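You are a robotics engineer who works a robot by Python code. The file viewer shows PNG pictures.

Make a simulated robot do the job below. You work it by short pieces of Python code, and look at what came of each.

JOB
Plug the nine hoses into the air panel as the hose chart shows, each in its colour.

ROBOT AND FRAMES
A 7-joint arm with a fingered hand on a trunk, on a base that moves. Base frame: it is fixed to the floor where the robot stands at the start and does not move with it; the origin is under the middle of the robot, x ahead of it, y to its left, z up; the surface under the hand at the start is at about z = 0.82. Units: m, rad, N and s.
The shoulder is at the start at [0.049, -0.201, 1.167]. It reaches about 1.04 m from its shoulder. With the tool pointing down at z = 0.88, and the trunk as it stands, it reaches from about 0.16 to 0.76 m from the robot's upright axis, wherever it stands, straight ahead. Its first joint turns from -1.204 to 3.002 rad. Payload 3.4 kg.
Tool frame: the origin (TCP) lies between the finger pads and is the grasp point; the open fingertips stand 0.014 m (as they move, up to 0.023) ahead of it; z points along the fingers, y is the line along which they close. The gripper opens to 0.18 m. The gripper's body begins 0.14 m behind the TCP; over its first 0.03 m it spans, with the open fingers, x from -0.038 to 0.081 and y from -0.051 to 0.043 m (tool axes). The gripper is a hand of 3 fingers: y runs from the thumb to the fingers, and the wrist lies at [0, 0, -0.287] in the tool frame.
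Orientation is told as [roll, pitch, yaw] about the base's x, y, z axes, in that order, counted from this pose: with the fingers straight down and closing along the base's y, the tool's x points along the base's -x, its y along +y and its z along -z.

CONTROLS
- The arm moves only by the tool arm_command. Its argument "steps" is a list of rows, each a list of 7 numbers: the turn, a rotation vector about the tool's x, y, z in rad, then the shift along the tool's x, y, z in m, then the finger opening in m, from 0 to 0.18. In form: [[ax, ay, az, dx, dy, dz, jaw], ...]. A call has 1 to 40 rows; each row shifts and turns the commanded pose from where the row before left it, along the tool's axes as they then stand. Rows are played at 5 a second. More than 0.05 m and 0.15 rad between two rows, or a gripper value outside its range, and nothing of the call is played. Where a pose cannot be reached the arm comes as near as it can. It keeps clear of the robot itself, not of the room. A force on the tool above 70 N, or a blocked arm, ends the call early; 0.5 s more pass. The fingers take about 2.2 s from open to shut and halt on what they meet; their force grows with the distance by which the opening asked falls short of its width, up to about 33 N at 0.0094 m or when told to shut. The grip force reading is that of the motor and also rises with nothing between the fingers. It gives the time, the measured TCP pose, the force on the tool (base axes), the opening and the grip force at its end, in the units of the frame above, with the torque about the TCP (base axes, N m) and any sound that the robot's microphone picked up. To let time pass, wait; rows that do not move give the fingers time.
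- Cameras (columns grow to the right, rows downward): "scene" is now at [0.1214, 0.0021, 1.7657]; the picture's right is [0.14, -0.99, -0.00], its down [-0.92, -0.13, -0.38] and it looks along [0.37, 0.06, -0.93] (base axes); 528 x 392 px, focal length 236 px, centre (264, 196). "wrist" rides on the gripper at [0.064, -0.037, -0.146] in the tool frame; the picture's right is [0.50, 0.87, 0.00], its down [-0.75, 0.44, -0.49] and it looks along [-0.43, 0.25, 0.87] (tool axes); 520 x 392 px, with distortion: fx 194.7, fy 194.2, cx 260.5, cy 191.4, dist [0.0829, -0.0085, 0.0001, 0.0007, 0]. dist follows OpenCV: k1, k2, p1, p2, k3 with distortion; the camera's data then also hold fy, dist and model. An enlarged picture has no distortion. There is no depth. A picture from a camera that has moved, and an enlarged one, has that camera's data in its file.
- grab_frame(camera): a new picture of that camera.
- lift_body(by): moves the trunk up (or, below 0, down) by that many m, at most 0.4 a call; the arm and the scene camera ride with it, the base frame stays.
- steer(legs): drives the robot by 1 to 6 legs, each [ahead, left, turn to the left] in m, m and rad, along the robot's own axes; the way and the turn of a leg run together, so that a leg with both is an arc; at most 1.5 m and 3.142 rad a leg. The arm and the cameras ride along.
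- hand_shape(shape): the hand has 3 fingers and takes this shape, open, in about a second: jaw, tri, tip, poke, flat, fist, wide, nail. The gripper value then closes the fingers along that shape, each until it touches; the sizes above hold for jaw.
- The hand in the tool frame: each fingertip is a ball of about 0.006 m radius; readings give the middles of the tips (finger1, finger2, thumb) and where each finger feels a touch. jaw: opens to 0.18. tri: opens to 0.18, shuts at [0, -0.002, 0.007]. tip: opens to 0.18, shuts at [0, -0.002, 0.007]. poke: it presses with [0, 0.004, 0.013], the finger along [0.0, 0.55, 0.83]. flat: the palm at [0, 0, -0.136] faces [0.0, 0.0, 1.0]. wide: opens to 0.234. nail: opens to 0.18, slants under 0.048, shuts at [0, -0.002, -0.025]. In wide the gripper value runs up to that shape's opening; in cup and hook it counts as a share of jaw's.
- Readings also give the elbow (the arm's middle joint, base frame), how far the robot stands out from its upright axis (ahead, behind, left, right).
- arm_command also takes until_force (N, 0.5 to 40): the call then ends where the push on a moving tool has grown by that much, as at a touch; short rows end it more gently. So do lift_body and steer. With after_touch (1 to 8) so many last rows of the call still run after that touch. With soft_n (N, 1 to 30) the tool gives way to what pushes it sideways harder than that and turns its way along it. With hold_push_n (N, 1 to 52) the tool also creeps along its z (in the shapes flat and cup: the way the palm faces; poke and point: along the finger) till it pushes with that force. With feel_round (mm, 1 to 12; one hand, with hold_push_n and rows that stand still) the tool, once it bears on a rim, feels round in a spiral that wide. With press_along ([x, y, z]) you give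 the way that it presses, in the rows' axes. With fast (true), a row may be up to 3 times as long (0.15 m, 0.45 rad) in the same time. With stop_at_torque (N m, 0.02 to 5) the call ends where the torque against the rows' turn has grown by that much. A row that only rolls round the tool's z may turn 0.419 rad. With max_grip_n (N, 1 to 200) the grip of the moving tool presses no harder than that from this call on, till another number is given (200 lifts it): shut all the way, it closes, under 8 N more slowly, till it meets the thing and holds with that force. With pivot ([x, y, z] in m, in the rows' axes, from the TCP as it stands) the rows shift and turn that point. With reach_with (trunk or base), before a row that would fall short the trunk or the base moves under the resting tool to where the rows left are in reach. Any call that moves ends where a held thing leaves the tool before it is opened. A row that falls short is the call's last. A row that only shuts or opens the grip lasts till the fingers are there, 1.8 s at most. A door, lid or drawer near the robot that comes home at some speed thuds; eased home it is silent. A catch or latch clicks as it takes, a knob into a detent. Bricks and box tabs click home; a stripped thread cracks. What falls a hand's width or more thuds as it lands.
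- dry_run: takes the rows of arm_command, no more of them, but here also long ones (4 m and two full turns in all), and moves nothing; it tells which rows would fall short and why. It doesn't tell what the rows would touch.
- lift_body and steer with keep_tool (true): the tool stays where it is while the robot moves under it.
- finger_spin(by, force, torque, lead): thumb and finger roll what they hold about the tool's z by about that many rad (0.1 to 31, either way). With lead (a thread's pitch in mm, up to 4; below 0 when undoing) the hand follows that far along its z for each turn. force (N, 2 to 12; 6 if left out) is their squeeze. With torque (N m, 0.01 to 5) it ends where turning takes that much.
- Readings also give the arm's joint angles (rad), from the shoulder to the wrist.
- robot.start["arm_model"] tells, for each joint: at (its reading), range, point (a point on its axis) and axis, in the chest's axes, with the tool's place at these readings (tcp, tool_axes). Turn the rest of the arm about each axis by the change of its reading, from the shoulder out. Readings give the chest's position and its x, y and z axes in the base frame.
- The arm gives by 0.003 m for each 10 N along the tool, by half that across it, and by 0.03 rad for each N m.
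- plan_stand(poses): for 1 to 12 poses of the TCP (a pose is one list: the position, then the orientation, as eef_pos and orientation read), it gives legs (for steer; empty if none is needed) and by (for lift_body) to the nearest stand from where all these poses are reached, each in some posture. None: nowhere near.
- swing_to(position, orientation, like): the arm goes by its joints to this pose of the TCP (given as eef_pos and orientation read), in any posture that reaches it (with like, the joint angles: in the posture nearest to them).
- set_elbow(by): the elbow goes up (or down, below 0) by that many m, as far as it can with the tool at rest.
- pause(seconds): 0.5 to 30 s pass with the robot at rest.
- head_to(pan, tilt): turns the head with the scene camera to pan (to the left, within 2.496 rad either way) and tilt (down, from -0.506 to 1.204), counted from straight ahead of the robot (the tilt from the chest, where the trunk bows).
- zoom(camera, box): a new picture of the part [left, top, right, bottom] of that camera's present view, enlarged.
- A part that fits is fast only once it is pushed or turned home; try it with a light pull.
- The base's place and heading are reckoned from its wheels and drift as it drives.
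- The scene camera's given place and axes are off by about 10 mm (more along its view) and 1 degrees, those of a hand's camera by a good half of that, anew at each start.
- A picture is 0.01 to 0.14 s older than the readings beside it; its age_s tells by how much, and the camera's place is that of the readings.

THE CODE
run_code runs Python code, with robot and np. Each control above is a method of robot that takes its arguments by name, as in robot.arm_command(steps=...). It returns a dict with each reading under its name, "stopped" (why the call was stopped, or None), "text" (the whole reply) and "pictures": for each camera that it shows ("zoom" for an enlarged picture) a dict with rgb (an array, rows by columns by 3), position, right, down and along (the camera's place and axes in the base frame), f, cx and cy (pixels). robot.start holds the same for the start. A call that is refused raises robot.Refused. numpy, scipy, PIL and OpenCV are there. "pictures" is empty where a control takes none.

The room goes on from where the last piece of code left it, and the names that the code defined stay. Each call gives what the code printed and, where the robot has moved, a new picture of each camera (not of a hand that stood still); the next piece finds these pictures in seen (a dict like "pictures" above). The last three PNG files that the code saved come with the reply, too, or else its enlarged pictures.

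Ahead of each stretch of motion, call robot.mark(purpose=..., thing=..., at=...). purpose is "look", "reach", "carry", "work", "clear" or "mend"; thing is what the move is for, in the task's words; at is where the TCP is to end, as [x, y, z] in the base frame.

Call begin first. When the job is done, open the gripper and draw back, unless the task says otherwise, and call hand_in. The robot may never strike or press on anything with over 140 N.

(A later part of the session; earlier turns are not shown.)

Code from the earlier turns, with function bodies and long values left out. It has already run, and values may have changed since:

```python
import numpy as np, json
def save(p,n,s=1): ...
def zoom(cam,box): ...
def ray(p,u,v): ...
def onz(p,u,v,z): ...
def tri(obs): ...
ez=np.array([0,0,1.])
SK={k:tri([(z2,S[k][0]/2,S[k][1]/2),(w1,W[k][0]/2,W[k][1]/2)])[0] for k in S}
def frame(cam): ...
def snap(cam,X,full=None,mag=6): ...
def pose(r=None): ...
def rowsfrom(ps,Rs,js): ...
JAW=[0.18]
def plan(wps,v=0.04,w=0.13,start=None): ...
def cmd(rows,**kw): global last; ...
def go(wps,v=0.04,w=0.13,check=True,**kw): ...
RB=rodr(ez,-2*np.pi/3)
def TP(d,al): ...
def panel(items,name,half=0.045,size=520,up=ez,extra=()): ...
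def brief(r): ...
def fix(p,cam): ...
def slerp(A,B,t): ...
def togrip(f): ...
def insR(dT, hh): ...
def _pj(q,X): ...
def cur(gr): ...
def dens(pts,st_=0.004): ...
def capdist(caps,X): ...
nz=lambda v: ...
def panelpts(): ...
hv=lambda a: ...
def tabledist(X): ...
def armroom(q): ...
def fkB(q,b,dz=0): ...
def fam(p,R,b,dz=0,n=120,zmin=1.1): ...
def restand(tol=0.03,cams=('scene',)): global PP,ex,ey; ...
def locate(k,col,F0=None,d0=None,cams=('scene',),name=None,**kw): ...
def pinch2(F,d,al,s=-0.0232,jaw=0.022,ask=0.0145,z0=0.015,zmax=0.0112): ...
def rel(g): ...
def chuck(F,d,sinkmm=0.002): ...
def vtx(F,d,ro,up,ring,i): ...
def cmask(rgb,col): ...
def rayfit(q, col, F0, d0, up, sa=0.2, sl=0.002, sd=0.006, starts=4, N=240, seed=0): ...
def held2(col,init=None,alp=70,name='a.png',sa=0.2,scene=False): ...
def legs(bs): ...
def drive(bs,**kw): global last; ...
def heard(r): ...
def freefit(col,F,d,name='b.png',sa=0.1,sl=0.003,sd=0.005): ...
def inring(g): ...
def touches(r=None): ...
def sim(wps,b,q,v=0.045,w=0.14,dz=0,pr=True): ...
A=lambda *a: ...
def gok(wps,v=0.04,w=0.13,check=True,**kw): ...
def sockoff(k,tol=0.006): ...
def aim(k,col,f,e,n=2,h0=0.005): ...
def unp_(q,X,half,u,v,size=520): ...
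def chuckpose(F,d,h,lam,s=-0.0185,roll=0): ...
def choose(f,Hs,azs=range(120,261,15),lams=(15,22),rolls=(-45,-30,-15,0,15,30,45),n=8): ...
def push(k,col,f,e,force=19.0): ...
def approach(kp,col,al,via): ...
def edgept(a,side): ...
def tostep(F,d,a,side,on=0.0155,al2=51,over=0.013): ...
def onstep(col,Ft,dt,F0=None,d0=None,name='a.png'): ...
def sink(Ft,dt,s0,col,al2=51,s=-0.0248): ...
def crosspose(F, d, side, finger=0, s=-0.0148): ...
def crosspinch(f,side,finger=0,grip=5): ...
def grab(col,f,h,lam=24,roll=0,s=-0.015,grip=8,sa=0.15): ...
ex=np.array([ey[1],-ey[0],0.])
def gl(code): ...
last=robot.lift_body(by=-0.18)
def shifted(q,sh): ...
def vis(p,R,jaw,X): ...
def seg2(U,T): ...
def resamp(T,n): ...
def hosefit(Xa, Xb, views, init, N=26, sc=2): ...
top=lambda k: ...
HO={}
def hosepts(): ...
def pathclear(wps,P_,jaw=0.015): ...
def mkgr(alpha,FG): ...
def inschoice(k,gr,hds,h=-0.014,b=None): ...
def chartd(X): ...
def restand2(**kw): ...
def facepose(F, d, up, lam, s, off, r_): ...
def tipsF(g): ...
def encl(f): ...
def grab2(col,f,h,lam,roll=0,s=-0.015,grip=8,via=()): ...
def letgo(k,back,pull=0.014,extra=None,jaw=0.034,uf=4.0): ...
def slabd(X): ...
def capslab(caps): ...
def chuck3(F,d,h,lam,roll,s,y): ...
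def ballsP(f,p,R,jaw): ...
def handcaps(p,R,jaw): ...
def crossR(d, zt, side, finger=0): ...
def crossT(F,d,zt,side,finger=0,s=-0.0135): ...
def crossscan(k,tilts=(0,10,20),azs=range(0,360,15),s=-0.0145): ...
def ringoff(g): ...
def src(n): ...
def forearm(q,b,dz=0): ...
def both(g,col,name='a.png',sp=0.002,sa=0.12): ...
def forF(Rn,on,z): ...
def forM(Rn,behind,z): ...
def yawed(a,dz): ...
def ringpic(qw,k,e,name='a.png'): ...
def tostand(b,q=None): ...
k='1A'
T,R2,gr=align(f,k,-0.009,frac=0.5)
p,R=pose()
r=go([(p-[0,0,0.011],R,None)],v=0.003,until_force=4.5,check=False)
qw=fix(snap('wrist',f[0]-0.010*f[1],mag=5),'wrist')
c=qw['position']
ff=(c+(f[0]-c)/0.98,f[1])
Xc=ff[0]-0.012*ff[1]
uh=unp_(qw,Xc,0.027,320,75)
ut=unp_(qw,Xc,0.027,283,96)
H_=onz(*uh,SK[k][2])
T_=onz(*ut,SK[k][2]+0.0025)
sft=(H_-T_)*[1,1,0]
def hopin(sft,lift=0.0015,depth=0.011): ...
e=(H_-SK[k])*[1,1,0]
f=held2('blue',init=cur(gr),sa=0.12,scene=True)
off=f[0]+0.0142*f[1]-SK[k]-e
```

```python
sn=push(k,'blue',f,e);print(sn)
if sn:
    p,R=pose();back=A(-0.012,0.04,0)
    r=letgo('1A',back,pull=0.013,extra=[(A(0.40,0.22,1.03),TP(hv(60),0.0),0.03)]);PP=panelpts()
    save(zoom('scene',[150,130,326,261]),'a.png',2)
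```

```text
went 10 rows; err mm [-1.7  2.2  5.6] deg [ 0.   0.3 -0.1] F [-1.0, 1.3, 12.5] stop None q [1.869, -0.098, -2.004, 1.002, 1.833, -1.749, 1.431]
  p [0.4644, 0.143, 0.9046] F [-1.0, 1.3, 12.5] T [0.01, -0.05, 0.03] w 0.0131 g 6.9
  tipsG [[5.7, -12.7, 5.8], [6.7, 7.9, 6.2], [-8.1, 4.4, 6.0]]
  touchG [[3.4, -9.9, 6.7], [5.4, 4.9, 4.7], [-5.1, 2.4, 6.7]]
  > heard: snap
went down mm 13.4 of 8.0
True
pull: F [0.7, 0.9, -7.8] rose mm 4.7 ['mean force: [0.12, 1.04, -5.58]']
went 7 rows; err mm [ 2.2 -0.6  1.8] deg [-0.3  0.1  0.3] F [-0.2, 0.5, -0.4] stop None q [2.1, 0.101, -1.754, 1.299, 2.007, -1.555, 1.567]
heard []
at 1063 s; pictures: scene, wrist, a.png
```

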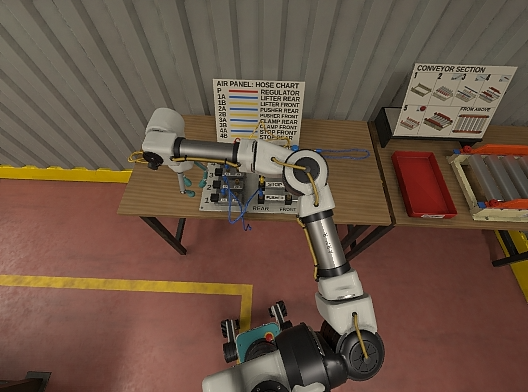

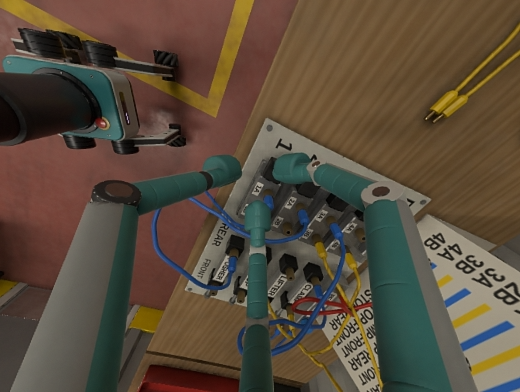

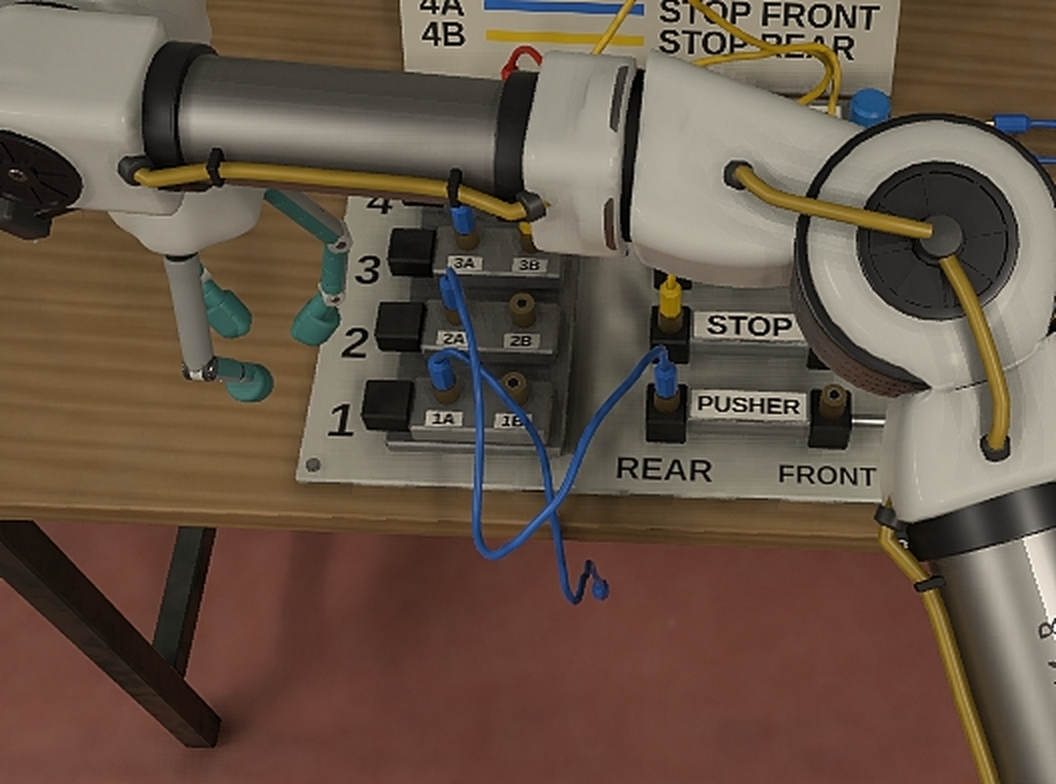

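```python
qs=fix(zoom('scene',[205,172,293,237]),'scene');save(qs,'a.png',2)
qw=fix(zoom('wrist',[120,140,330,298]),'wrist');save(qw,'b.png',2)
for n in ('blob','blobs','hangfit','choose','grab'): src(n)
```

```text
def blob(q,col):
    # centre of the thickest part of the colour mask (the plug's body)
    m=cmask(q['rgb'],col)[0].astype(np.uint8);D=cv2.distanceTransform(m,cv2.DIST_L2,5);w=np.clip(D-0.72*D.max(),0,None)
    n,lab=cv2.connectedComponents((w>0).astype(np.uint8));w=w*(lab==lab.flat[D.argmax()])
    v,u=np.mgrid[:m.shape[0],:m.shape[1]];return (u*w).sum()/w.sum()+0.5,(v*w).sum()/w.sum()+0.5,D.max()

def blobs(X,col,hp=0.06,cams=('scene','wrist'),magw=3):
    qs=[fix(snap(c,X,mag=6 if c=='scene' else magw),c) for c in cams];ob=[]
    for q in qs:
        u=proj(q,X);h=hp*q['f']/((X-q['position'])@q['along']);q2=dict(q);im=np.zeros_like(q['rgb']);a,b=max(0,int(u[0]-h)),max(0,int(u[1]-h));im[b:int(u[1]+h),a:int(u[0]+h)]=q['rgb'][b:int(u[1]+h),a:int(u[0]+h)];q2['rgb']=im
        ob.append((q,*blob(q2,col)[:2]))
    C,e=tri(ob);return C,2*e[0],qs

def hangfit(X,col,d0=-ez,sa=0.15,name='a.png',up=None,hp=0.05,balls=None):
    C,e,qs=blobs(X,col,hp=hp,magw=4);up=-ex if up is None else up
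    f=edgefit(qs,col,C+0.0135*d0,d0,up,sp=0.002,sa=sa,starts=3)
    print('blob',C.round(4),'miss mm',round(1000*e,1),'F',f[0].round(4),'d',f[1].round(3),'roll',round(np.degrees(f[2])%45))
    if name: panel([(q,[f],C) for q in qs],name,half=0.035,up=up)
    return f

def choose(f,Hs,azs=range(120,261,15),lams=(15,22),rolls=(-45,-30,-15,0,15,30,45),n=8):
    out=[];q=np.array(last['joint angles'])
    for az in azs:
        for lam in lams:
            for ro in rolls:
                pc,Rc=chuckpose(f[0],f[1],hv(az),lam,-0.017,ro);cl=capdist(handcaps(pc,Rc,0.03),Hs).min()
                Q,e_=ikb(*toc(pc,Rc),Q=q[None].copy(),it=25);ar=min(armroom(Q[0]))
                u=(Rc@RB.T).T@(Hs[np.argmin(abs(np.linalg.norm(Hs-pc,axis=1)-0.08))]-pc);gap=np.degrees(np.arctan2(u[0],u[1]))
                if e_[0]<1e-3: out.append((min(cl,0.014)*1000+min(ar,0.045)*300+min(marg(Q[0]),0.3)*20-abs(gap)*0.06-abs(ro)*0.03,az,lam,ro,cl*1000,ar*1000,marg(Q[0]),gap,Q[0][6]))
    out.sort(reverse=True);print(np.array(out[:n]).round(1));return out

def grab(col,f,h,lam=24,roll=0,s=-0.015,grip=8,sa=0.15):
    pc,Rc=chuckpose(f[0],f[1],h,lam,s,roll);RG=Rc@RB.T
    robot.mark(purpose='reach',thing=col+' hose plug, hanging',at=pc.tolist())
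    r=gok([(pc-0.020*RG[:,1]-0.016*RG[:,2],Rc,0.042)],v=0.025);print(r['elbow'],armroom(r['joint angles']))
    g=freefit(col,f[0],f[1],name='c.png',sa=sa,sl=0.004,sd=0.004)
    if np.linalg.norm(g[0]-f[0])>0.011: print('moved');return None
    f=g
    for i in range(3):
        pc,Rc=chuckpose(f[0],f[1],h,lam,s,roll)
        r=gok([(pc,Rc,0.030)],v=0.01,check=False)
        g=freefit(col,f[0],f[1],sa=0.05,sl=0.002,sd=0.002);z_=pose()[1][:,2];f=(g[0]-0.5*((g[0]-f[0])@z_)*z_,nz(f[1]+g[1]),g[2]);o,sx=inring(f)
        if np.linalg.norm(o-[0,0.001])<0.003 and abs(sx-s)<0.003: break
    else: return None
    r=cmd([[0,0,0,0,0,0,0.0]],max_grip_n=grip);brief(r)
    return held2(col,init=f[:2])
at 1063 s; pictures: a.png, b.png
```

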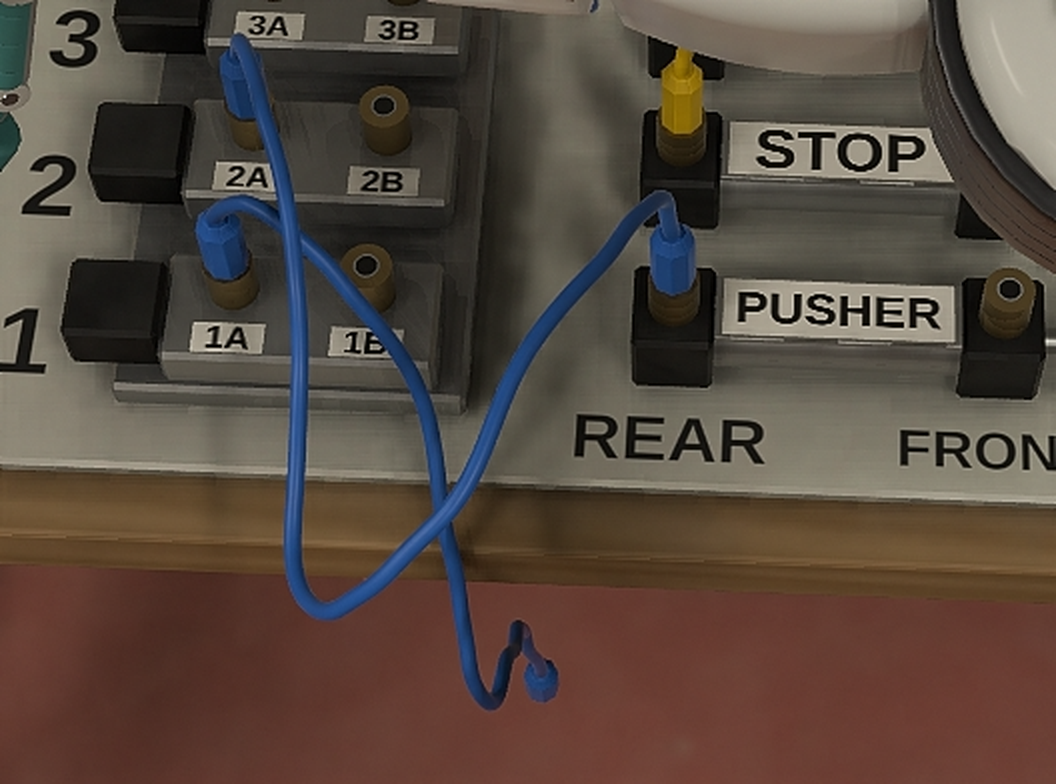

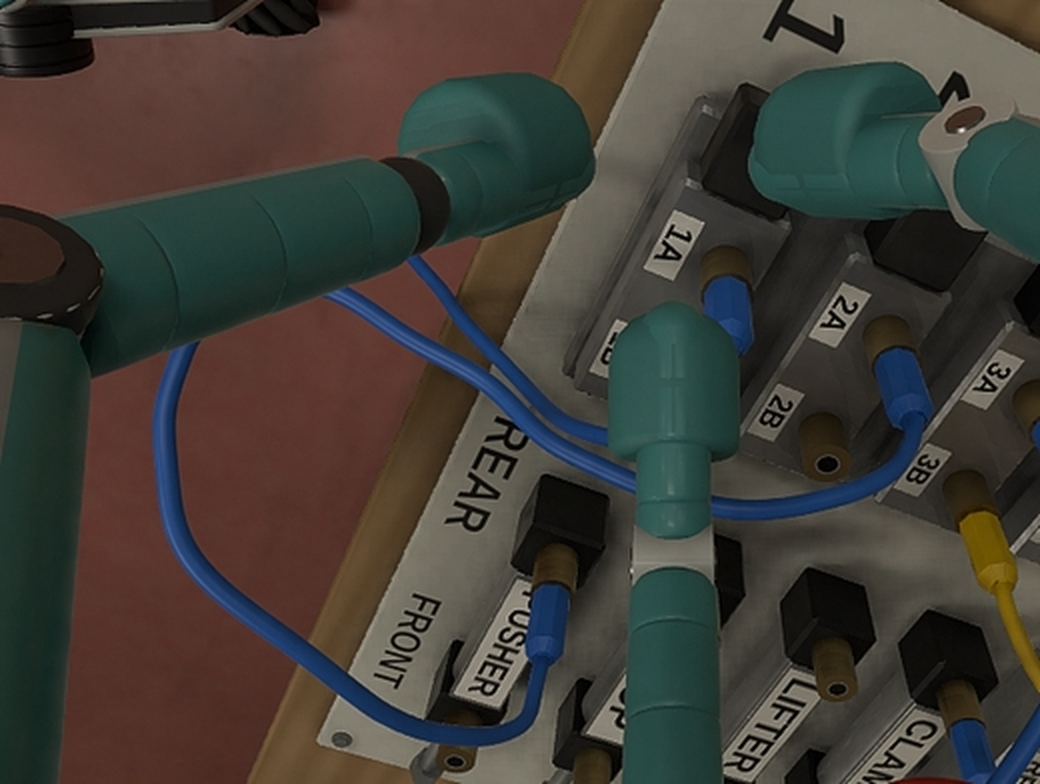

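```python
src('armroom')
for z in (0.45,0.5,0.55): print(onz(qs,541/2,682/2,z).round(3))
X0=onz(qs,541/2,682/2,0.49);p,R=pose()
pc,Rc=chuckpose(X0,-ez,hv(180),25,-0.015)
W=[(A(0.29,0.22,1.0),slerp(R,Rc,0.4),0.036),(A(0.24,0.17,0.86),slerp(R,Rc,0.85),0.04),(A(0.255,0.11,0.68),Rc,0.042)]
b0=np.array(last['robot x, y, heading']);q=sim(W,b0,np.array(last['joint angles']));print(forearm(q,b0))
q=sim([(pc,Rc,0.03)],b0,q);print(forearm(q,b0))
print(pathclear(W,hosepts(),0.04)[::3]);print(robot.dry_run(steps=plan(W+[(pc,Rc,0.03)]))['text'][:400])
```

```text
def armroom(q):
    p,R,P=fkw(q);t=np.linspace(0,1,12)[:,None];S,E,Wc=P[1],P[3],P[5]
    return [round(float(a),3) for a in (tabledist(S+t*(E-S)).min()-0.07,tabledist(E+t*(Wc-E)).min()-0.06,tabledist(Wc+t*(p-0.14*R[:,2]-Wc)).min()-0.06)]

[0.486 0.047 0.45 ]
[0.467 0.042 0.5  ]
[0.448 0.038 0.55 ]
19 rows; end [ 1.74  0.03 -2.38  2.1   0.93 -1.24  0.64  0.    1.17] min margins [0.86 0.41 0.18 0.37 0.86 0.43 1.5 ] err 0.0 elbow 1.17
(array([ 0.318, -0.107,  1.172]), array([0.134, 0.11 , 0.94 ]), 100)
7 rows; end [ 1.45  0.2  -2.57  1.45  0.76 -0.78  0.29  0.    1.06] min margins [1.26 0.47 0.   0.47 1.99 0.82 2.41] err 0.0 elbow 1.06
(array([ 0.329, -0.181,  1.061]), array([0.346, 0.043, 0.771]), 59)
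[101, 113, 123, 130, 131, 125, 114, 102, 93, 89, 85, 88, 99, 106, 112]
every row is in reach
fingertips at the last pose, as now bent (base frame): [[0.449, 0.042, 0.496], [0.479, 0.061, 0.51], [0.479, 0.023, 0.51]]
at 1063 s; pictures: scene, wrist
```

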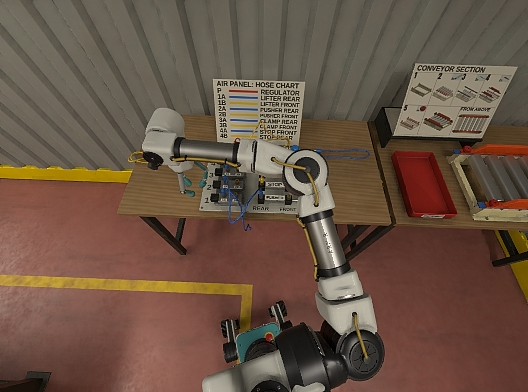

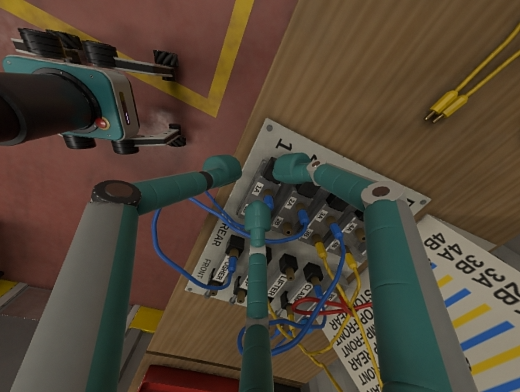

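```python
robot.mark(purpose='reach',thing='blue hose plug, hanging',at=pc.tolist())
W[-1]=(A(0.265,0.11,0.70),Rc,0.042)
r=gok(W,0.045,0.14,check=False);print(r['elbow'])
qs=fix(zoom('scene',[205,185,293,250]),'scene');save(qs,'a.png',2)
qw=fix(zoom('wrist',[110,40,410,266]),'wrist');save(qw,'b.png',2)
```

```text
went 19 rows; err mm [-3.1 -2.3  1.8] deg [-0.   0.1 -0.4] F [0.3, 0.2, -0.2] stop None q [1.752, 0.087, -2.311, 2.149, 0.946, -1.306, 0.574]
[0.327, -0.1247, 1.1741]
at 1067 s; pictures: scene, wrist, a.png, b.png
```

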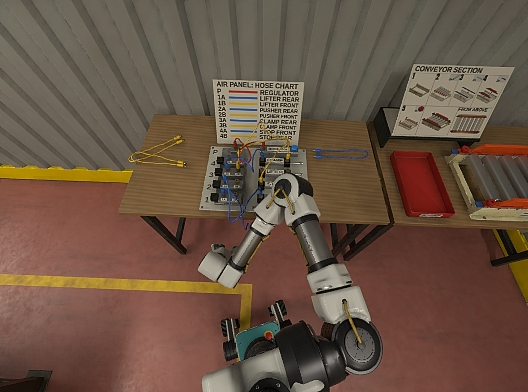

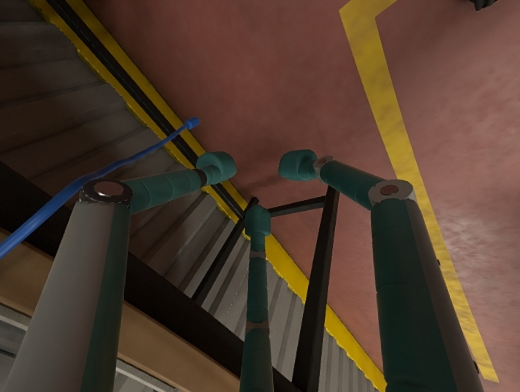

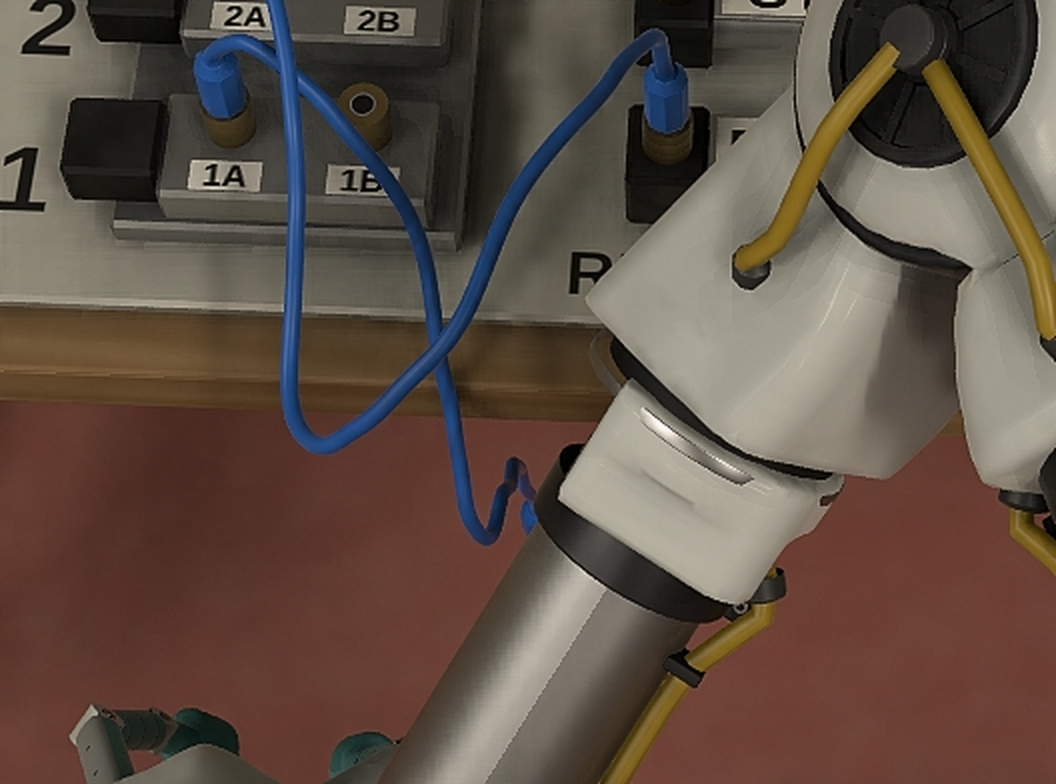

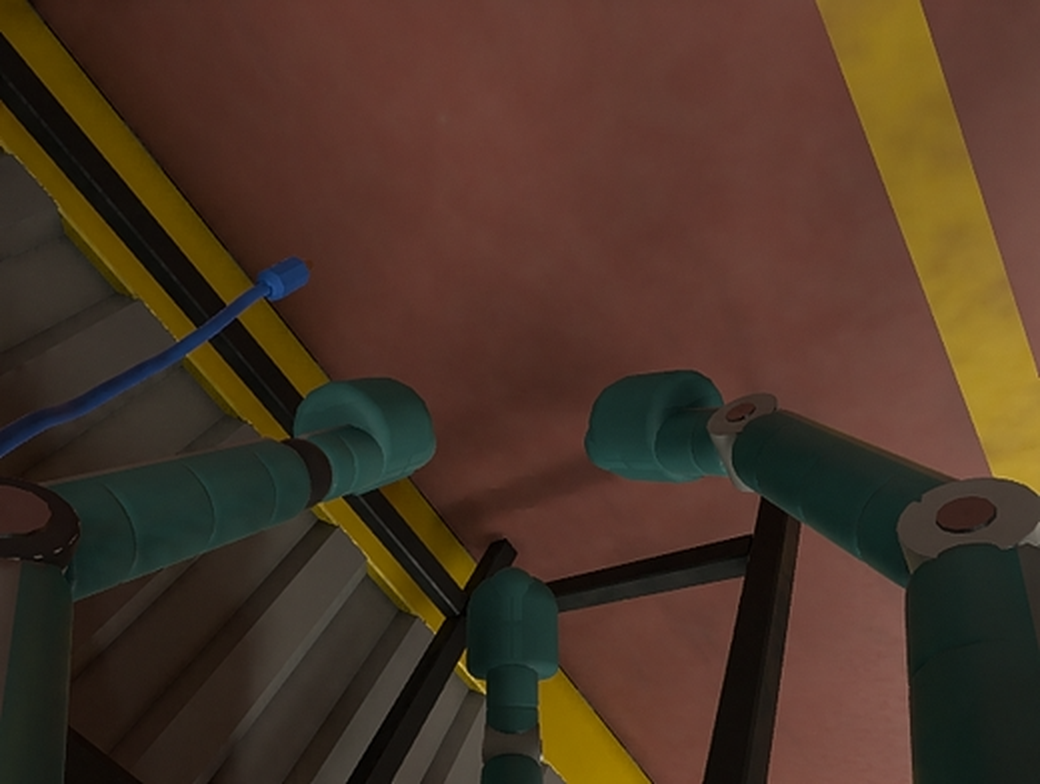

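```python
C,er=tri([(qs,537/2,516/2),(qw,285/2,278/2)]);print(C,er)
qz=fix(snap('wrist',C,mag=6),'wrist')
f=rayfit(qz,'blue',C-0.0135*ez,-ez,-ex,sa=0.25,sl=0.002,sd=0.003);print(f)
qf=fix(frame('wrist'),'wrist')
panel([(qz,[f],C)],'a.png',half=0.04,up=-ex)
qh=fix(zoom('wrist',[0,80,280,291]),'wrist');save(qh,'b.png',2)
```

```text
[0.46113931 0.04087589 0.51971104] [np.float64(0.0002243306975196822), np.float64(0.00022433069751969957)]
scores [33.3, 33.2, 33.1, 33.1] ang [0. 0. 0. 0.] (array([0.4674401 , 0.04097179, 0.50338637]), array([ 0.15002827,  0.03973438, -0.98788294]), np.float64(0.5426544772888604))
at 1067 s; pictures: a.png, b.png
```

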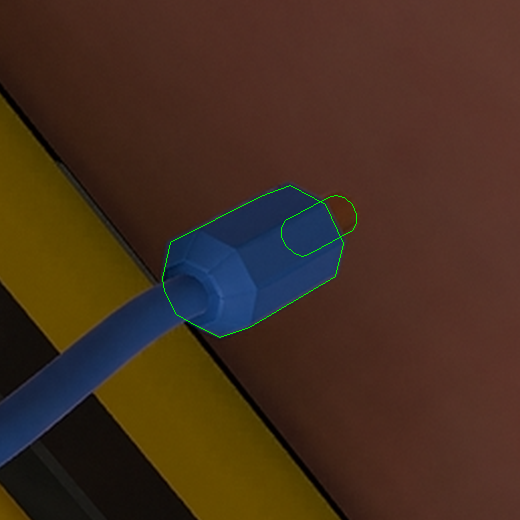

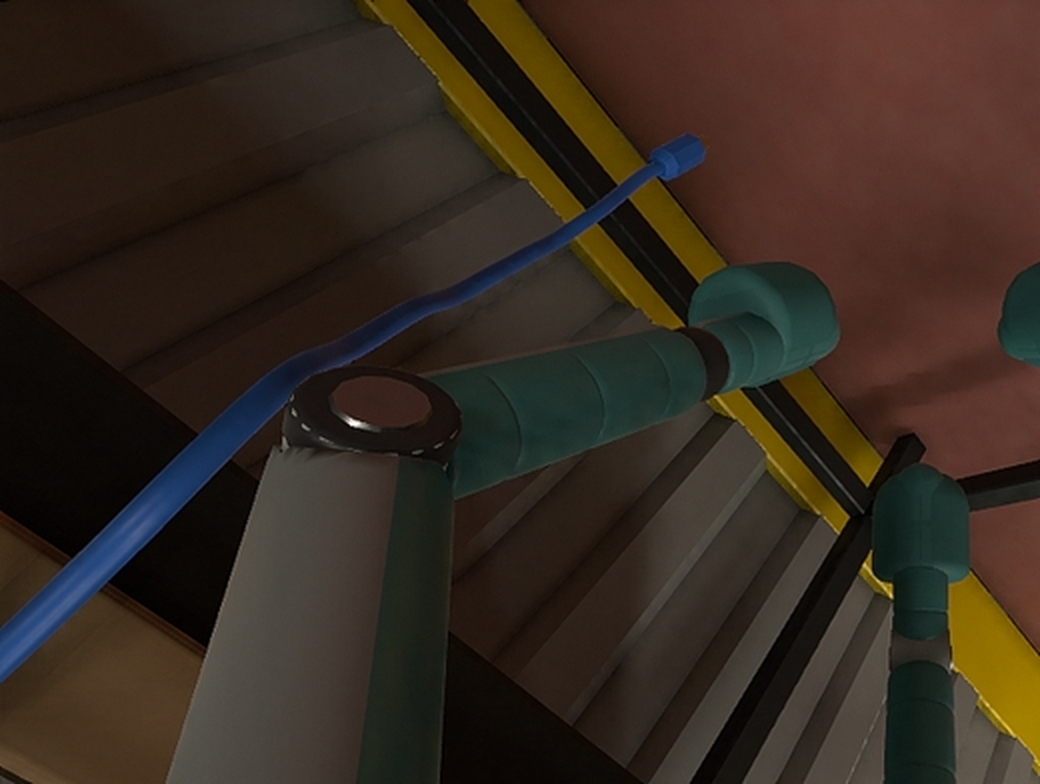

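```python
def epi(qa,Ta,qb,Tb,lo=0.1,hi=0.6):
    Tb=resamp(np.array(Tb)/2,120);out=[]
    for u,v in np.array(Ta)/2:
        o,dv=qa['position'],ray(qa,u,v);dv=dv[1] if isinstance(dv,tuple) else dv;t=np.linspace(lo,hi,500);X=o+t[:,None]*nz(dv)
        D=np.linalg.norm(_pj(qb,X)[:,None]-Tb[None],axis=2).min(1);i=[j for j in range(1,499) if D[j]<D[j-1] and D[j]<=D[j+1] and D[j]<2.5]
        out.append([X[j].round(3).tolist() for j in i])
    return out
Ts=[(425,270),(445,380),(455,450),(465,510),(480,540),(497,530),(507,490),(514,462),(524,480),(533,505)]
Tw=[(0,665),(100,555),(200,460),(300,365),(410,310),(460,292),(560,237),(650,172)]
for o in epi(qh,Tw,qs,Ts): print(o)
```

```text
[[0.38, 0.05, 0.807], [0.382, 0.05, 0.807]]
[[0.359, 0.044, 0.789], [0.361, 0.044, 0.789]]
[[0.354, 0.04, 0.77]]
[[0.365, 0.035, 0.743], [0.367, 0.035, 0.743], [0.371, 0.035, 0.741], [0.374, 0.035, 0.741], [0.376, 0.035, 0.74], [0.378, 0.035, 0.739], [0.382, 0.035, 0.738], [0.384, 0.034, 0.737], [0.386, 0.034, 0.736], [0.388, 0.034, 0.736], [0.39, 0.034, 0.735], [0.392, 0.034, 0.734], [0.395, 0.034, 0.733], [0.397, 0.034, 0.733], [0.4, 0.034, 0.732]]
[[0.38, 0.037, 0.711], [0.381, 0.037, 0.711], [0.383, 0.037, 0.71], [0.385, 0.037, 0.709], [0.389, 0.037, 0.707], [0.39, 0.037, 0.706], [0.392, 0.037, 0.705], [0.394, 0.037, 0.705], [0.396, 0.037, 0.704], [0.398, 0.037, 0.703], [0.399, 0.037, 0.702], [0.401, 0.037, 0.701], [0.404, 0.036, 0.7], [0.407, 0.036, 0.699], [0.409, 0.036, 0.698], [0.414, 0.036, 0.695]]
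[[0.385, 0.04, 0.695], [0.387, 0.04, 0.694], [0.389, 0.04, 0.693], [0.391, 0.04, 0.692], [0.393, 0.04, 0.691], [0.395, 0.04, 0.69], [0.397, 0.04, 0.689], [0.399, 0.04, 0.688], [0.401, 0.04, 0.687], [0.404, 0.039, 0.685], [0.405, 0.039, 0.684], [0.407, 0.039, 0.683], [0.41, 0.039, 0.682], [0.412, 0.039, 0.681], [0.414, 0.039, 0.68], [0.417, 0.039, 0.678], [0.419, 0.039, 0.677], [0.423, 0.039, 0.675]]
[[0.441, 0.042, 0.619], [0.443, 0.042, 0.618]]
[[0.455, 0.04, 0.547]]
at 1067 s; pictures: none, as the robot has not moved
```

```python
Fh=C+0.0135*f[1];f=(Fh,f[1],f[2])
Hs=dens(np.array([(0.39,0.055,0.82),(0.36,0.044,0.789),(0.354,0.04,0.77),(0.365,0.035,0.743),(0.395,0.037,0.703),(0.415,0.039,0.68),(0.442,0.042,0.619),(0.453,0.04,0.56)]),0.003)
o=choose(f,Hs,azs=range(135,226,15),lams=(22,26,30),rolls=(-30,-15,0,15,30),n=12)
```

```text
[[ 19.7 195.   30.    0.   15.7  14.    0.1   6.9   0.3]
 [ 19.2 195.   30.  -15.   15.7  14.    0.1  -8.1   0. ]
 [ 17.1 180.   30.    0.   11.8  16.    0.    6.3   0.5]
 [ 16.9 165.   30.    0.   13.1  12.    0.    5.2   0.7]
 [ 16.9 195.   30.  -30.   15.7  14.    0.  -23.1  -0.2]
 [ 16.5 180.   30.  -15.   11.8  16.    0.   -8.7   0.3]
 [ 16.5 165.   30.   15.   13.1  12.    0.1  20.2   0.9]
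 [ 16.5 195.   30.   15.   15.7  14.    0.   21.9   0.6]
 [ 16.3 165.   30.   30.   13.1  12.    0.1  35.2   1.1]
 [ 15.9 150.   30.    0.   18.    1.    0.1   3.7   0.8]
 [ 15.9 210.   30.    0.   22.8   4.    0.1   7.    0.2]
 [ 15.7 180.   30.   15.   11.8  16.    0.   21.3   0.8]]
at 1067 s; pictures: none, as the robot has not moved
```

```python
def roomB(q,b):
    p,R,P=fkB(q,b);t=np.linspace(0,1,12)[:,None];S,E,Wc=P[1],P[3],P[5]
    return [round(float(a),3) for a in (tabledist(S+t*(E-S)).min()-0.07,tabledist(E+t*(Wc-E)).min()-0.06,tabledist(Wc+t*(p-0.14*R[:,2]-Wc)).min()-0.06)]
pc,Rc=chuckpose(f[0],f[1],hv(190),30,-0.016,0)
for b in [b0,(-0.2,0.0,0.3),(-0.18,0.05,0.2),(-0.2,0.05,0.1),(-0.22,0.0,0.45)]:
    b=np.array(b);q=tostand(b);q=sim([(pc,Rc,0.03)],b,q);print(b,roomB(q,b),forearm(q,b))
grN=mkgr(72,[0,-6,23])
inschoice('LR',grN,range(0,360,20),b=b0)
```

```text
6 rows; end [ 1.38  0.28 -2.57  1.56  0.28 -1.    0.44  0.    1.04] min margins [1.27 0.52 0.   0.43 2.05 0.75 2.44] err 0.0 elbow 1.04
[-0.1544 -0.1055  0.408 ] [0.151, 0.031, 0.016] (array([ 0.328, -0.215,  1.036]), array([0.279, 0.006, 0.75 ]), 109)
6 rows; end [ 1.39  0.41 -2.56  1.52  0.12 -0.85  0.37  0.    1.04] min margins [1.22 0.68 0.   0.34 2.23 0.83 2.54] err 0.0 elbow 1.04
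[-0.2  0.   0.3] [0.178, 0.044, 0.016] (array([ 0.269, -0.211,  1.042]), array([0.279, 0.006, 0.75 ]), 115)
6 rows; end [ 1.38  0.43 -2.56  1.56  0.04 -0.84  0.34  0.    1.04] min margins [1.22 0.68 0.   0.28 2.32 0.82 2.54] err 0.0 elbow 1.04
[-0.18  0.05  0.2 ] [0.178, 0.044, 0.016] (array([ 0.263, -0.213,  1.04 ]), array([0.279, 0.006, 0.75 ]), 117)
6 rows; end [ 1.38  0.31 -2.56  1.45  0.09 -0.75  0.29  0.    1.04] min margins [1.23 0.61 0.   0.37 2.27 0.89 2.64] err 0.0 elbow 1.04
[-0.2   0.05  0.1 ] [0.197, 0.044, 0.016] (array([ 0.225, -0.211,  1.037]), array([0.279, 0.006, 0.75 ]), 122)
6 rows; end [ 1.38  0.58 -2.56  1.55  0.08 -0.85  0.42  0.    1.05] min margins [1.21 0.86 0.   0.3  2.27 0.83 2.51] err 0.0 elbow 1.05
[-0.22  0.    0.45] [0.181, 0.044, 0.016] (array([ 0.275, -0.202,  1.048]), array([0.279, 0.006, 0.75 ]), 109)
0 panel [8, 0] chart 156 hoses [-23, -9, -10, -10, -10, 14] None
20 panel [12, 6] chart 158 hoses [-16, -6, -9, -3, 5, 21] None
40 panel [20, 18] chart 169 hoses [-9, -9, -3, -8, 0, 26] None
60 panel [20, 16] chart 180 hoses [-8, -9, -1, 0, -5, 24] None
80 panel [20, 17] chart 181 hoses [2, 1, -8, 6, -8, 22] [ 1.82  0.09 -2.13  0.62  1.95 -1.67  0.5 ]
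100 panel [20, 19] chart 176 hoses [-2, 2, -2, 2, -7, 22] [ 1.89  0.22 -2.09  0.96  1.83 -1.57  0.36]
120 panel [20, 15] chart 174 hoses [-9, -3, -4, 0, -3, 22] [ 1.92  0.33 -2.05  1.2   1.7  -1.5   0.16]
140 panel [20, 17] chart 175 hoses [-7, -6, -9, -9, 3, 25] [ 1.88  0.45 -1.94  1.38  1.53 -1.48 -0.08]
160 panel [17, 12] chart 179 hoses [-8, -8, -5, -4, 2, 28] [ 1.77  0.57 -1.76  1.51  1.36 -1.49 -0.38]
180 panel [9, 0] chart 186 hoses [-6, 0, 0, -8, -1, 32] [ 1.86  0.64 -1.87  1.6   1.4  -1.32 -0.69]
200 panel [12, 6] chart 181 hoses [-9, -3, -3, -8, -2, 30] [ 1.8   0.72 -1.78  1.63  1.4  -1.27 -1.08]
220 panel [20, 18] chart 176 hoses [-9, -8, -9, -5, -1, 30] [ 1.81  0.76 -1.78  1.61  1.5  -1.19 -1.5 ]
240 panel [20, 16] chart 174 hoses [0, -2, -5, 1, 1, 30] [ 1.79  0.76 -1.73  1.54  1.62 -1.18 -1.96]
260 panel [20, 17] chart 175 hoses [8, 1, -10, 4, 6, 32] [ 1.66  0.74 -1.52  1.41  1.66 -1.32 -2.42]
280 panel [20, 17] chart 179 hoses [-4, -3, -8, -1, 3, 34] [ 1.5   0.64 -1.2   1.24  1.57 -1.56 -2.86]
300 panel [20, 15] chart 173 hoses [-7, -8, -9, -3, -1, 32] [ 2.02  0.38 -2.36  0.9   2.58 -1.27  2.71]
320 panel [20, 17] chart 163 hoses [-3, -3, -3, -7, -2, 30] [ 1.86  0.31 -2.09  0.63  2.36 -1.53  2.37]
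340 panel [17, 12] chart 162 hoses [-19, -14, -6, -8, -2, 23] None
at 1067 s; pictures: none, as the robot has not moved
```

```python
pc,Rc=chuckpose(f[0],f[1],hv(190),29,-0.016,0);RG=Rc@RB.T;pre=pc-0.022*RG[:,1]-0.016*RG[:,2]
W=[(pre+[-0.09,0.02,0.035],Rc,0.042),(pre,Rc,0.042,0.025)]
print(pathclear(W,Hs,0.042))
r=gok(W,v=0.035);print(r['elbow'],armroom(r['joint angles']))
g=freefit('blue',f[0],f[1],name='c.png',sa=0.12,sl=0.004,sd=0.004);inring(g)
```

```text
[79, 81, 83, 83, 83, 84, 84, 85, 86, 87, 84, 76, 62, 44, 29, 24]
went 9 rows; err mm [ 0.2 -0.9 -2. ] deg [-0.2 -0.1  0.3] F [-1.0, 0.3, 0.4] stop None q [1.134, 0.454, -2.171, 1.607, 0.162, -1.147, 0.126]
[0.2994, -0.2858, 0.9684] [0.098, 0.052, 0.035]
scores [37.8, 35.3, 33.0] ang [0.  0.2 0.2] F [0.4601 0.0398 0.5113] d [ 0.14  0.02 -0.99] moved [-3.  -1.6  4.9]
axis in tip plane [ 0.6 29.9] s -25.9 [-0.02 -0.5   0.87]
at 1069 s; pictures: scene, wrist, c.png
```

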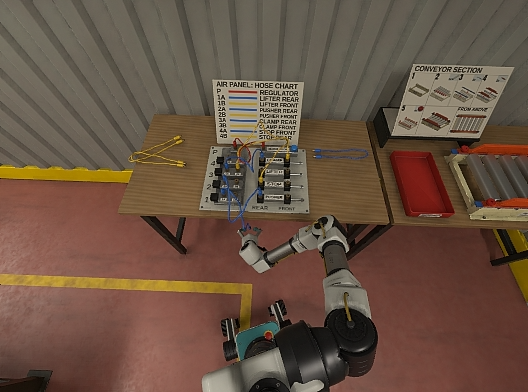

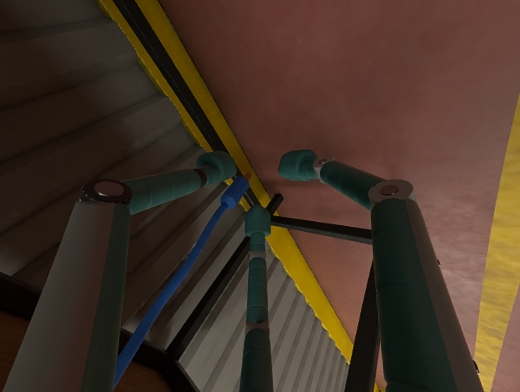

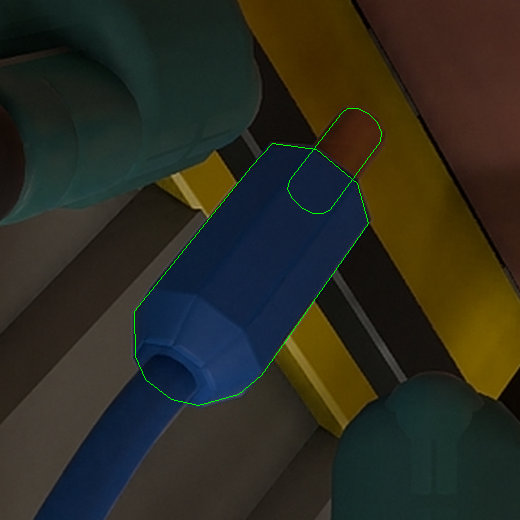

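```python
w_=np.exp(-((np.arange(len(HO['3A']))-11)/4.)**2);HO['3A'][:,2]+=0.018*w_
def bestpath(Ti,Ri,gr,k,jaw=0.015,hs=(0.0,0.015,0.03,0.045,0.06,0.08,0.10,0.125,0.15,0.18),rad=0.06,stp=0.01,slope=0.8,cap=0.012,pr=True,HP=None):
    # Ti: TCP with the stem's tip just over the socket; widest way down between the hoses
    HP_=hosepts() if HP is None else HP;P_=PP[np.linalg.norm((PP-SK[k])[:,:2],axis=1)>0.0095];X=np.vstack([HP_,P_]);X=X[np.linalg.norm((X-Ti)[:,:2],axis=1)<0.25]
    caps=handcaps(np.zeros(3),Ri,jaw)+[(Ri@(gr[0]+0.012*gr[1]),Ri@gr[0],0.003),(Ri@gr[0],Ri@(gr[0]-0.03*gr[1]),0.008)]
    ax=np.arange(-rad,rad+1e-9,stp);G=np.stack(np.meshgrid(ax,ax),-1).reshape(-1,2);D=np.linalg.norm(G[:,None]-G[None],axis=2)
    cost=np.where(np.linalg.norm(G,axis=1)<1e-6,0.,1e9);bk=[];CL=[]
    for i,h in enumerate(hs):
        ok=np.linalg.norm(G,axis=1)<=slope*h+1e-6;cl=np.full(len(G),-1.)
        for j in np.where(ok)[0]: cl[j]=capdist(caps,X-(Ti+[*G[j],h])).min()-0.003
        CL.append(cl);pen=(np.clip(cap-cl,0,None)*1000)**2
        if i:
            M=cost[None,:]+np.where(D<=slope*(h-hs[i-1])+1e-6,(D*1000)**2*0.05,1e9);bk.append(M.argmin(1));cost=M.min(1)+pen
    j=cost.argmin();idx=[j]
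    for b in bk[::-1]: j=b[j];idx.append(j)
    idx=idx[::-1];cl=[int(CL[i][j]*1000) for i,j in enumerate(idx)]
    if pr: print('clear',cl,'offsets',[tuple((G[j]*1000).round().astype(int).tolist()) for j in idx])
    return [Ti+[*G[j],h] for j,h in zip(idx,hs)][::-1],min(cl)
for hd in (240,250,260,270,90):
    Ri=insR(grN[1],hv(hd+180));Ti=SK['LR']+[0,0,0.004]-Ri@(grN[0]+0.0145*grN[1]);print(hd,end=' ');bestpath(Ti,Ri,grN,'LR')
```

```text
240 clear [-2, -2, 0, 0, 8, 12, 18, 37, 49, 67] offsets [(0, 0), (0, -10), (0, 0), (-10, 0), (-10, -10), (-10, -10), (-10, -10), (-10, -10), (-10, -10), (-10, -10)]
250 clear [2, 0, -1, 4, 7, 13, 19, 36, 46, 59] offsets [(0, 0), (0, -10), (0, 0), (0, 0), (0, -10), (0, -10), (0, -10), (0, -10), (0, -10), (0, -10)]
260 clear [3, 1, -3, 5, 7, 16, 22, 36, 46, 59] offsets [(0, 0), (0, -10), (0, 0), (0, 0), (0, -10), (0, -10), (0, -10), (0, -10), (0, -10), (0, -10)]
270 clear [1, 0, -5, 4, 6, 14, 23, 37, 49, 69] offsets [(0, 0), (0, -10), (0, 0), (-10, 0), (-10, -10), (-10, -10), (-10, -10), (-10, -10), (-10, -10), (-10, -10)]
90 clear [2, 2, 0, -4, 0, 3, 12, 30, 52, 68] offsets [(0, 0), (-10, 0), (-10, 10), (-10, 0), (-20, 0), (-30, -10), (-30, -10), (-30, -10), (-30, -10), (-30, -10)]
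at 1069 s; pictures: none, as the robot has not moved
```

```python
f=grab2('blue',g,hv(190),28,s=-0.015,grip=7)
if f is not None: print(encl(f));gr=togrip(f)
```

```text
went 3 rows; err mm [ 0.   0.4 -0. ] deg [ 0.3 -0.1  0.3] F [-0.8, -0.2, -0.6] stop None q [1.187, 0.442, -2.175, 1.578, 0.264, -1.103, 0.061]
scores [40.5, 40.4, 40.4] ang [0.  0.1 0.1] F [0.4592 0.0407 0.5126] d [ 0.14  0.03 -0.99] moved [-0.9  1.   1.3]
axis in tip plane [0.7 0.6] s -14.1 [ 0.01 -0.47  0.88]
  p [0.4538, 0.0398, 0.5331] F [-0.5, 0.4, -0.3] T [0.02, 0.01, -0.02] w 0.0098 g 7.3
  tipsG [[0.3, -11.5, 7.6], [12.6, 7.2, 8.5], [-8.6, 5.2, 6.6]]
  > mean force: [0.14, -0.16, 0.02]
  touchG [[1.1, -7.7, 7.4], [9.2, 5.3, 6.9], [-5.6, 3.8, 7.0]]
scores [23.0, 22.9, 22.9, 22.9] ang [0.  0.1 0.1 0. ] k 0.986 | tilt 16.0 G: F [ 0.5 -5.5 21.7] alpha 70.1 side 0.6 ball dist [10.5 14.3 10.1] ball s [-11.2 -16.6 -17.9]
6.3
at 1073 s; pictures: scene, wrist, b.png, a.png
```

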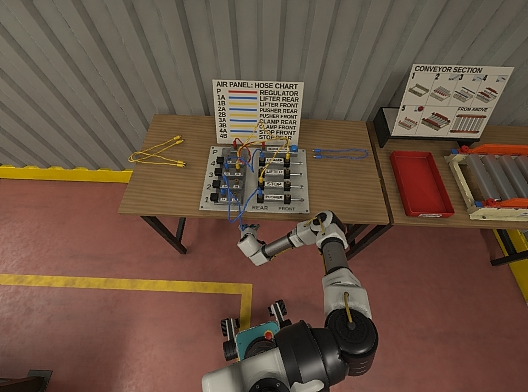

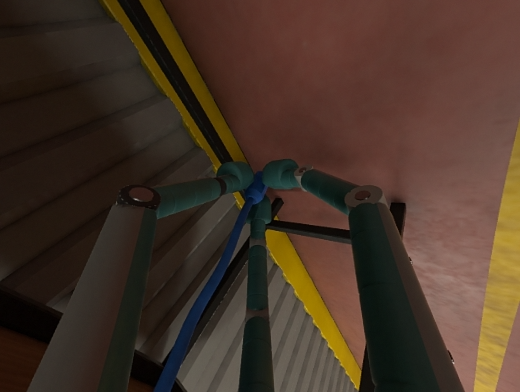

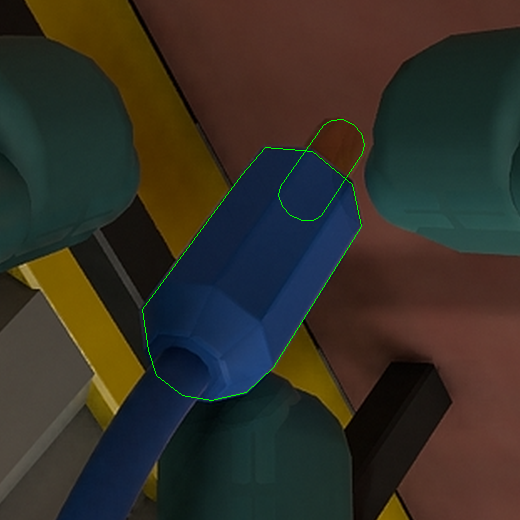

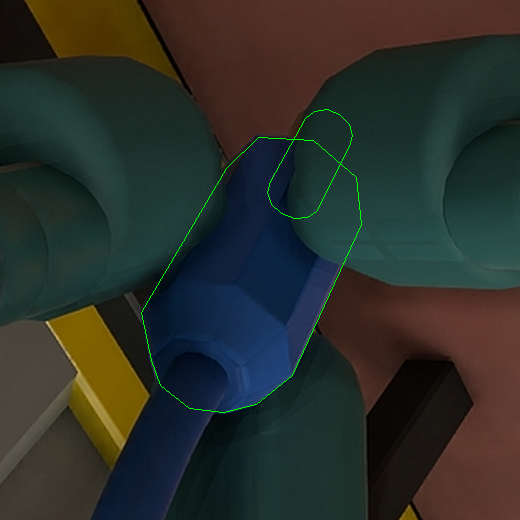

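```python
k='LR';p,R=pose();Ra=insR(gr[1],hv(200+180));Rb_=insR(gr[1],hv(215+180))
robot.mark(purpose='carry',thing='blue hose plug to LIFTER REAR',at=(SK[k]+[0,0,0.03]).tolist())
W=[(A(0.34,0.06,0.575),R,0.0),(A(0.265,0.16,0.72),slerp(R,Ra,0.6),0.0),(A(0.26,0.245,0.92),Ra,0.0),(A(0.31,0.255,1.12),slerp(Ra,Rb_,0.5),0.0),(A(0.37,0.22,1.22),Rb_,0.0)]
r=gok(W,0.045,0.14);brief(r);print(heard(r),r['elbow'])
save(zoom('scene',[170,130,302,228]),'b.png',2)
f=held2('blue',init=cur(gr));gr=togrip(f)
```

```text
went 20 rows; err mm [-1.1 -2.1 -0.1] deg [-0.1  0.1 -0.1] F [0.2, 0.6, 0.1] stop None q [2.142, 0.185, -1.342, 1.532, 1.698, -1.768, -0.915]
  p [0.3689, 0.2179, 1.2199] F [0.2, 0.6, 0.1] T [-0.03, 0.07, 0.02] w 0.0106 g 6.7
  tipsG [[-0.4, -9.9, 6.7], [12.6, 7.2, 8.5], [-8.6, 5.2, 6.6]]
  touchG [[1.3, -6.7, 8.0], [9.9, 5.4, 6.9], [-4.6, 4.0, 6.3]]
[] [0.2909, -0.1724, 1.3484]
scores [20.7, 20.7, 20.7, 20.7] ang [0.  0.  0.1 0. ] k 0.977 | tilt 3.5 G: F [ 2.9 -3.2 21. ] alpha 69.8 side 4.1 ball dist [11.5 12.  10.6] ball s [-11.3 -14.6 -17.2]
at 1078 s; pictures: scene, wrist, b.png, a.png
```

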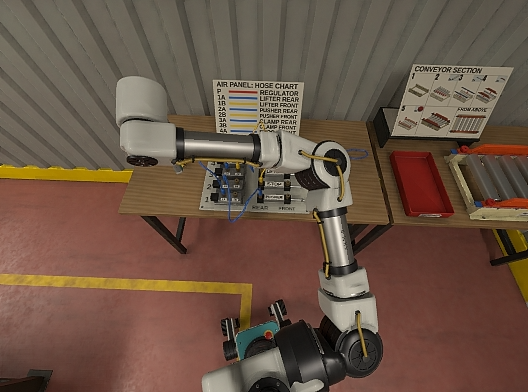

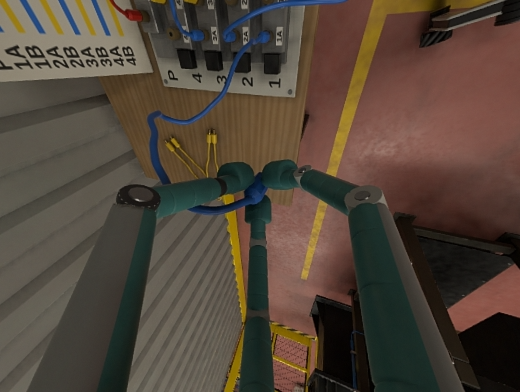

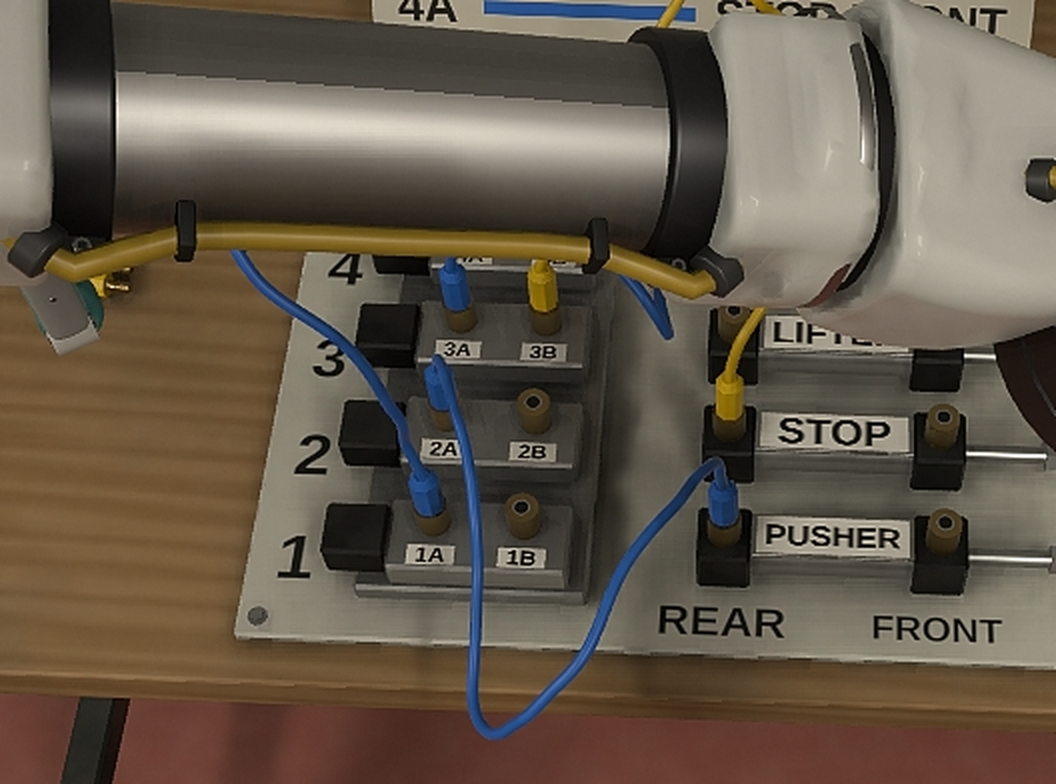

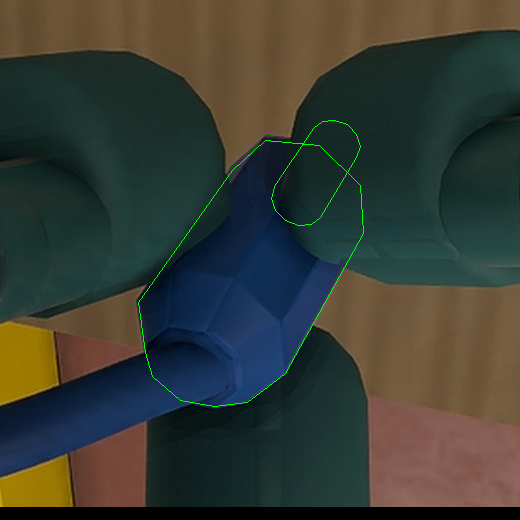

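```python
p,R=pose();Ri=insR(gr[1],hv(250+180));Ti=SK[k]+[0,0,0.004]-Ri@(gr[0]+0.0145*gr[1])
W=[(A(0.49,0.08,1.21),slerp(R,Ri,0.6),0.0),(Ti+[-0.005,-0.012,0.19],Ri,0.0),(Ti+[0,-0.01,0.085],Ri,0.0,0.03)]
r=gok(W,0.04,0.14);brief(r);print(heard(r))
save(zoom('scene',[200,130,310,212]),'b.png',2)
f=held2('blue',init=cur(gr));gr=togrip(f);e=sockoff(k,0.008)
```

```text
went 13 rows; err mm [-0.3  2.5 -0.3] deg [-0.  -0.1 -0.3] F [-0.8, -0.4, -0.4] stop None q [1.717, 0.794, -1.356, 1.571, 1.546, -1.466, -2.15]
  p [0.6124, -0.0218, 1.0054] F [-0.8, -0.4, -0.4] T [-0.03, 0.0, 0.02] w 0.0105 g 6.8
  tipsG [[-0.4, -9.9, 6.7], [13.4, 6.8, 8.3], [-7.7, 4.3, 5.5]]
  touchG [[1.2, -6.0, 8.5], [9.6, 4.0, 6.8], [-3.8, 4.2, 5.9]]
[]
scores [25.6, 25.5, 25.5, 25.4] ang [0.  0.2 0.1 0.1] k 0.977 | tilt 8.3 G: F [ 2.2 -3.3 19.9] alpha 72.0 side -4.0 ball dist [11.  11.8 11.3] ball s [-10.3 -14.9 -15.3]

socket offset mm [0.4 1.8 0. ] ['LR', 'LF', 'SF', 'PF'] [1 1 1 1]
at 1085 s; pictures: scene, wrist, b.png, a.png
```

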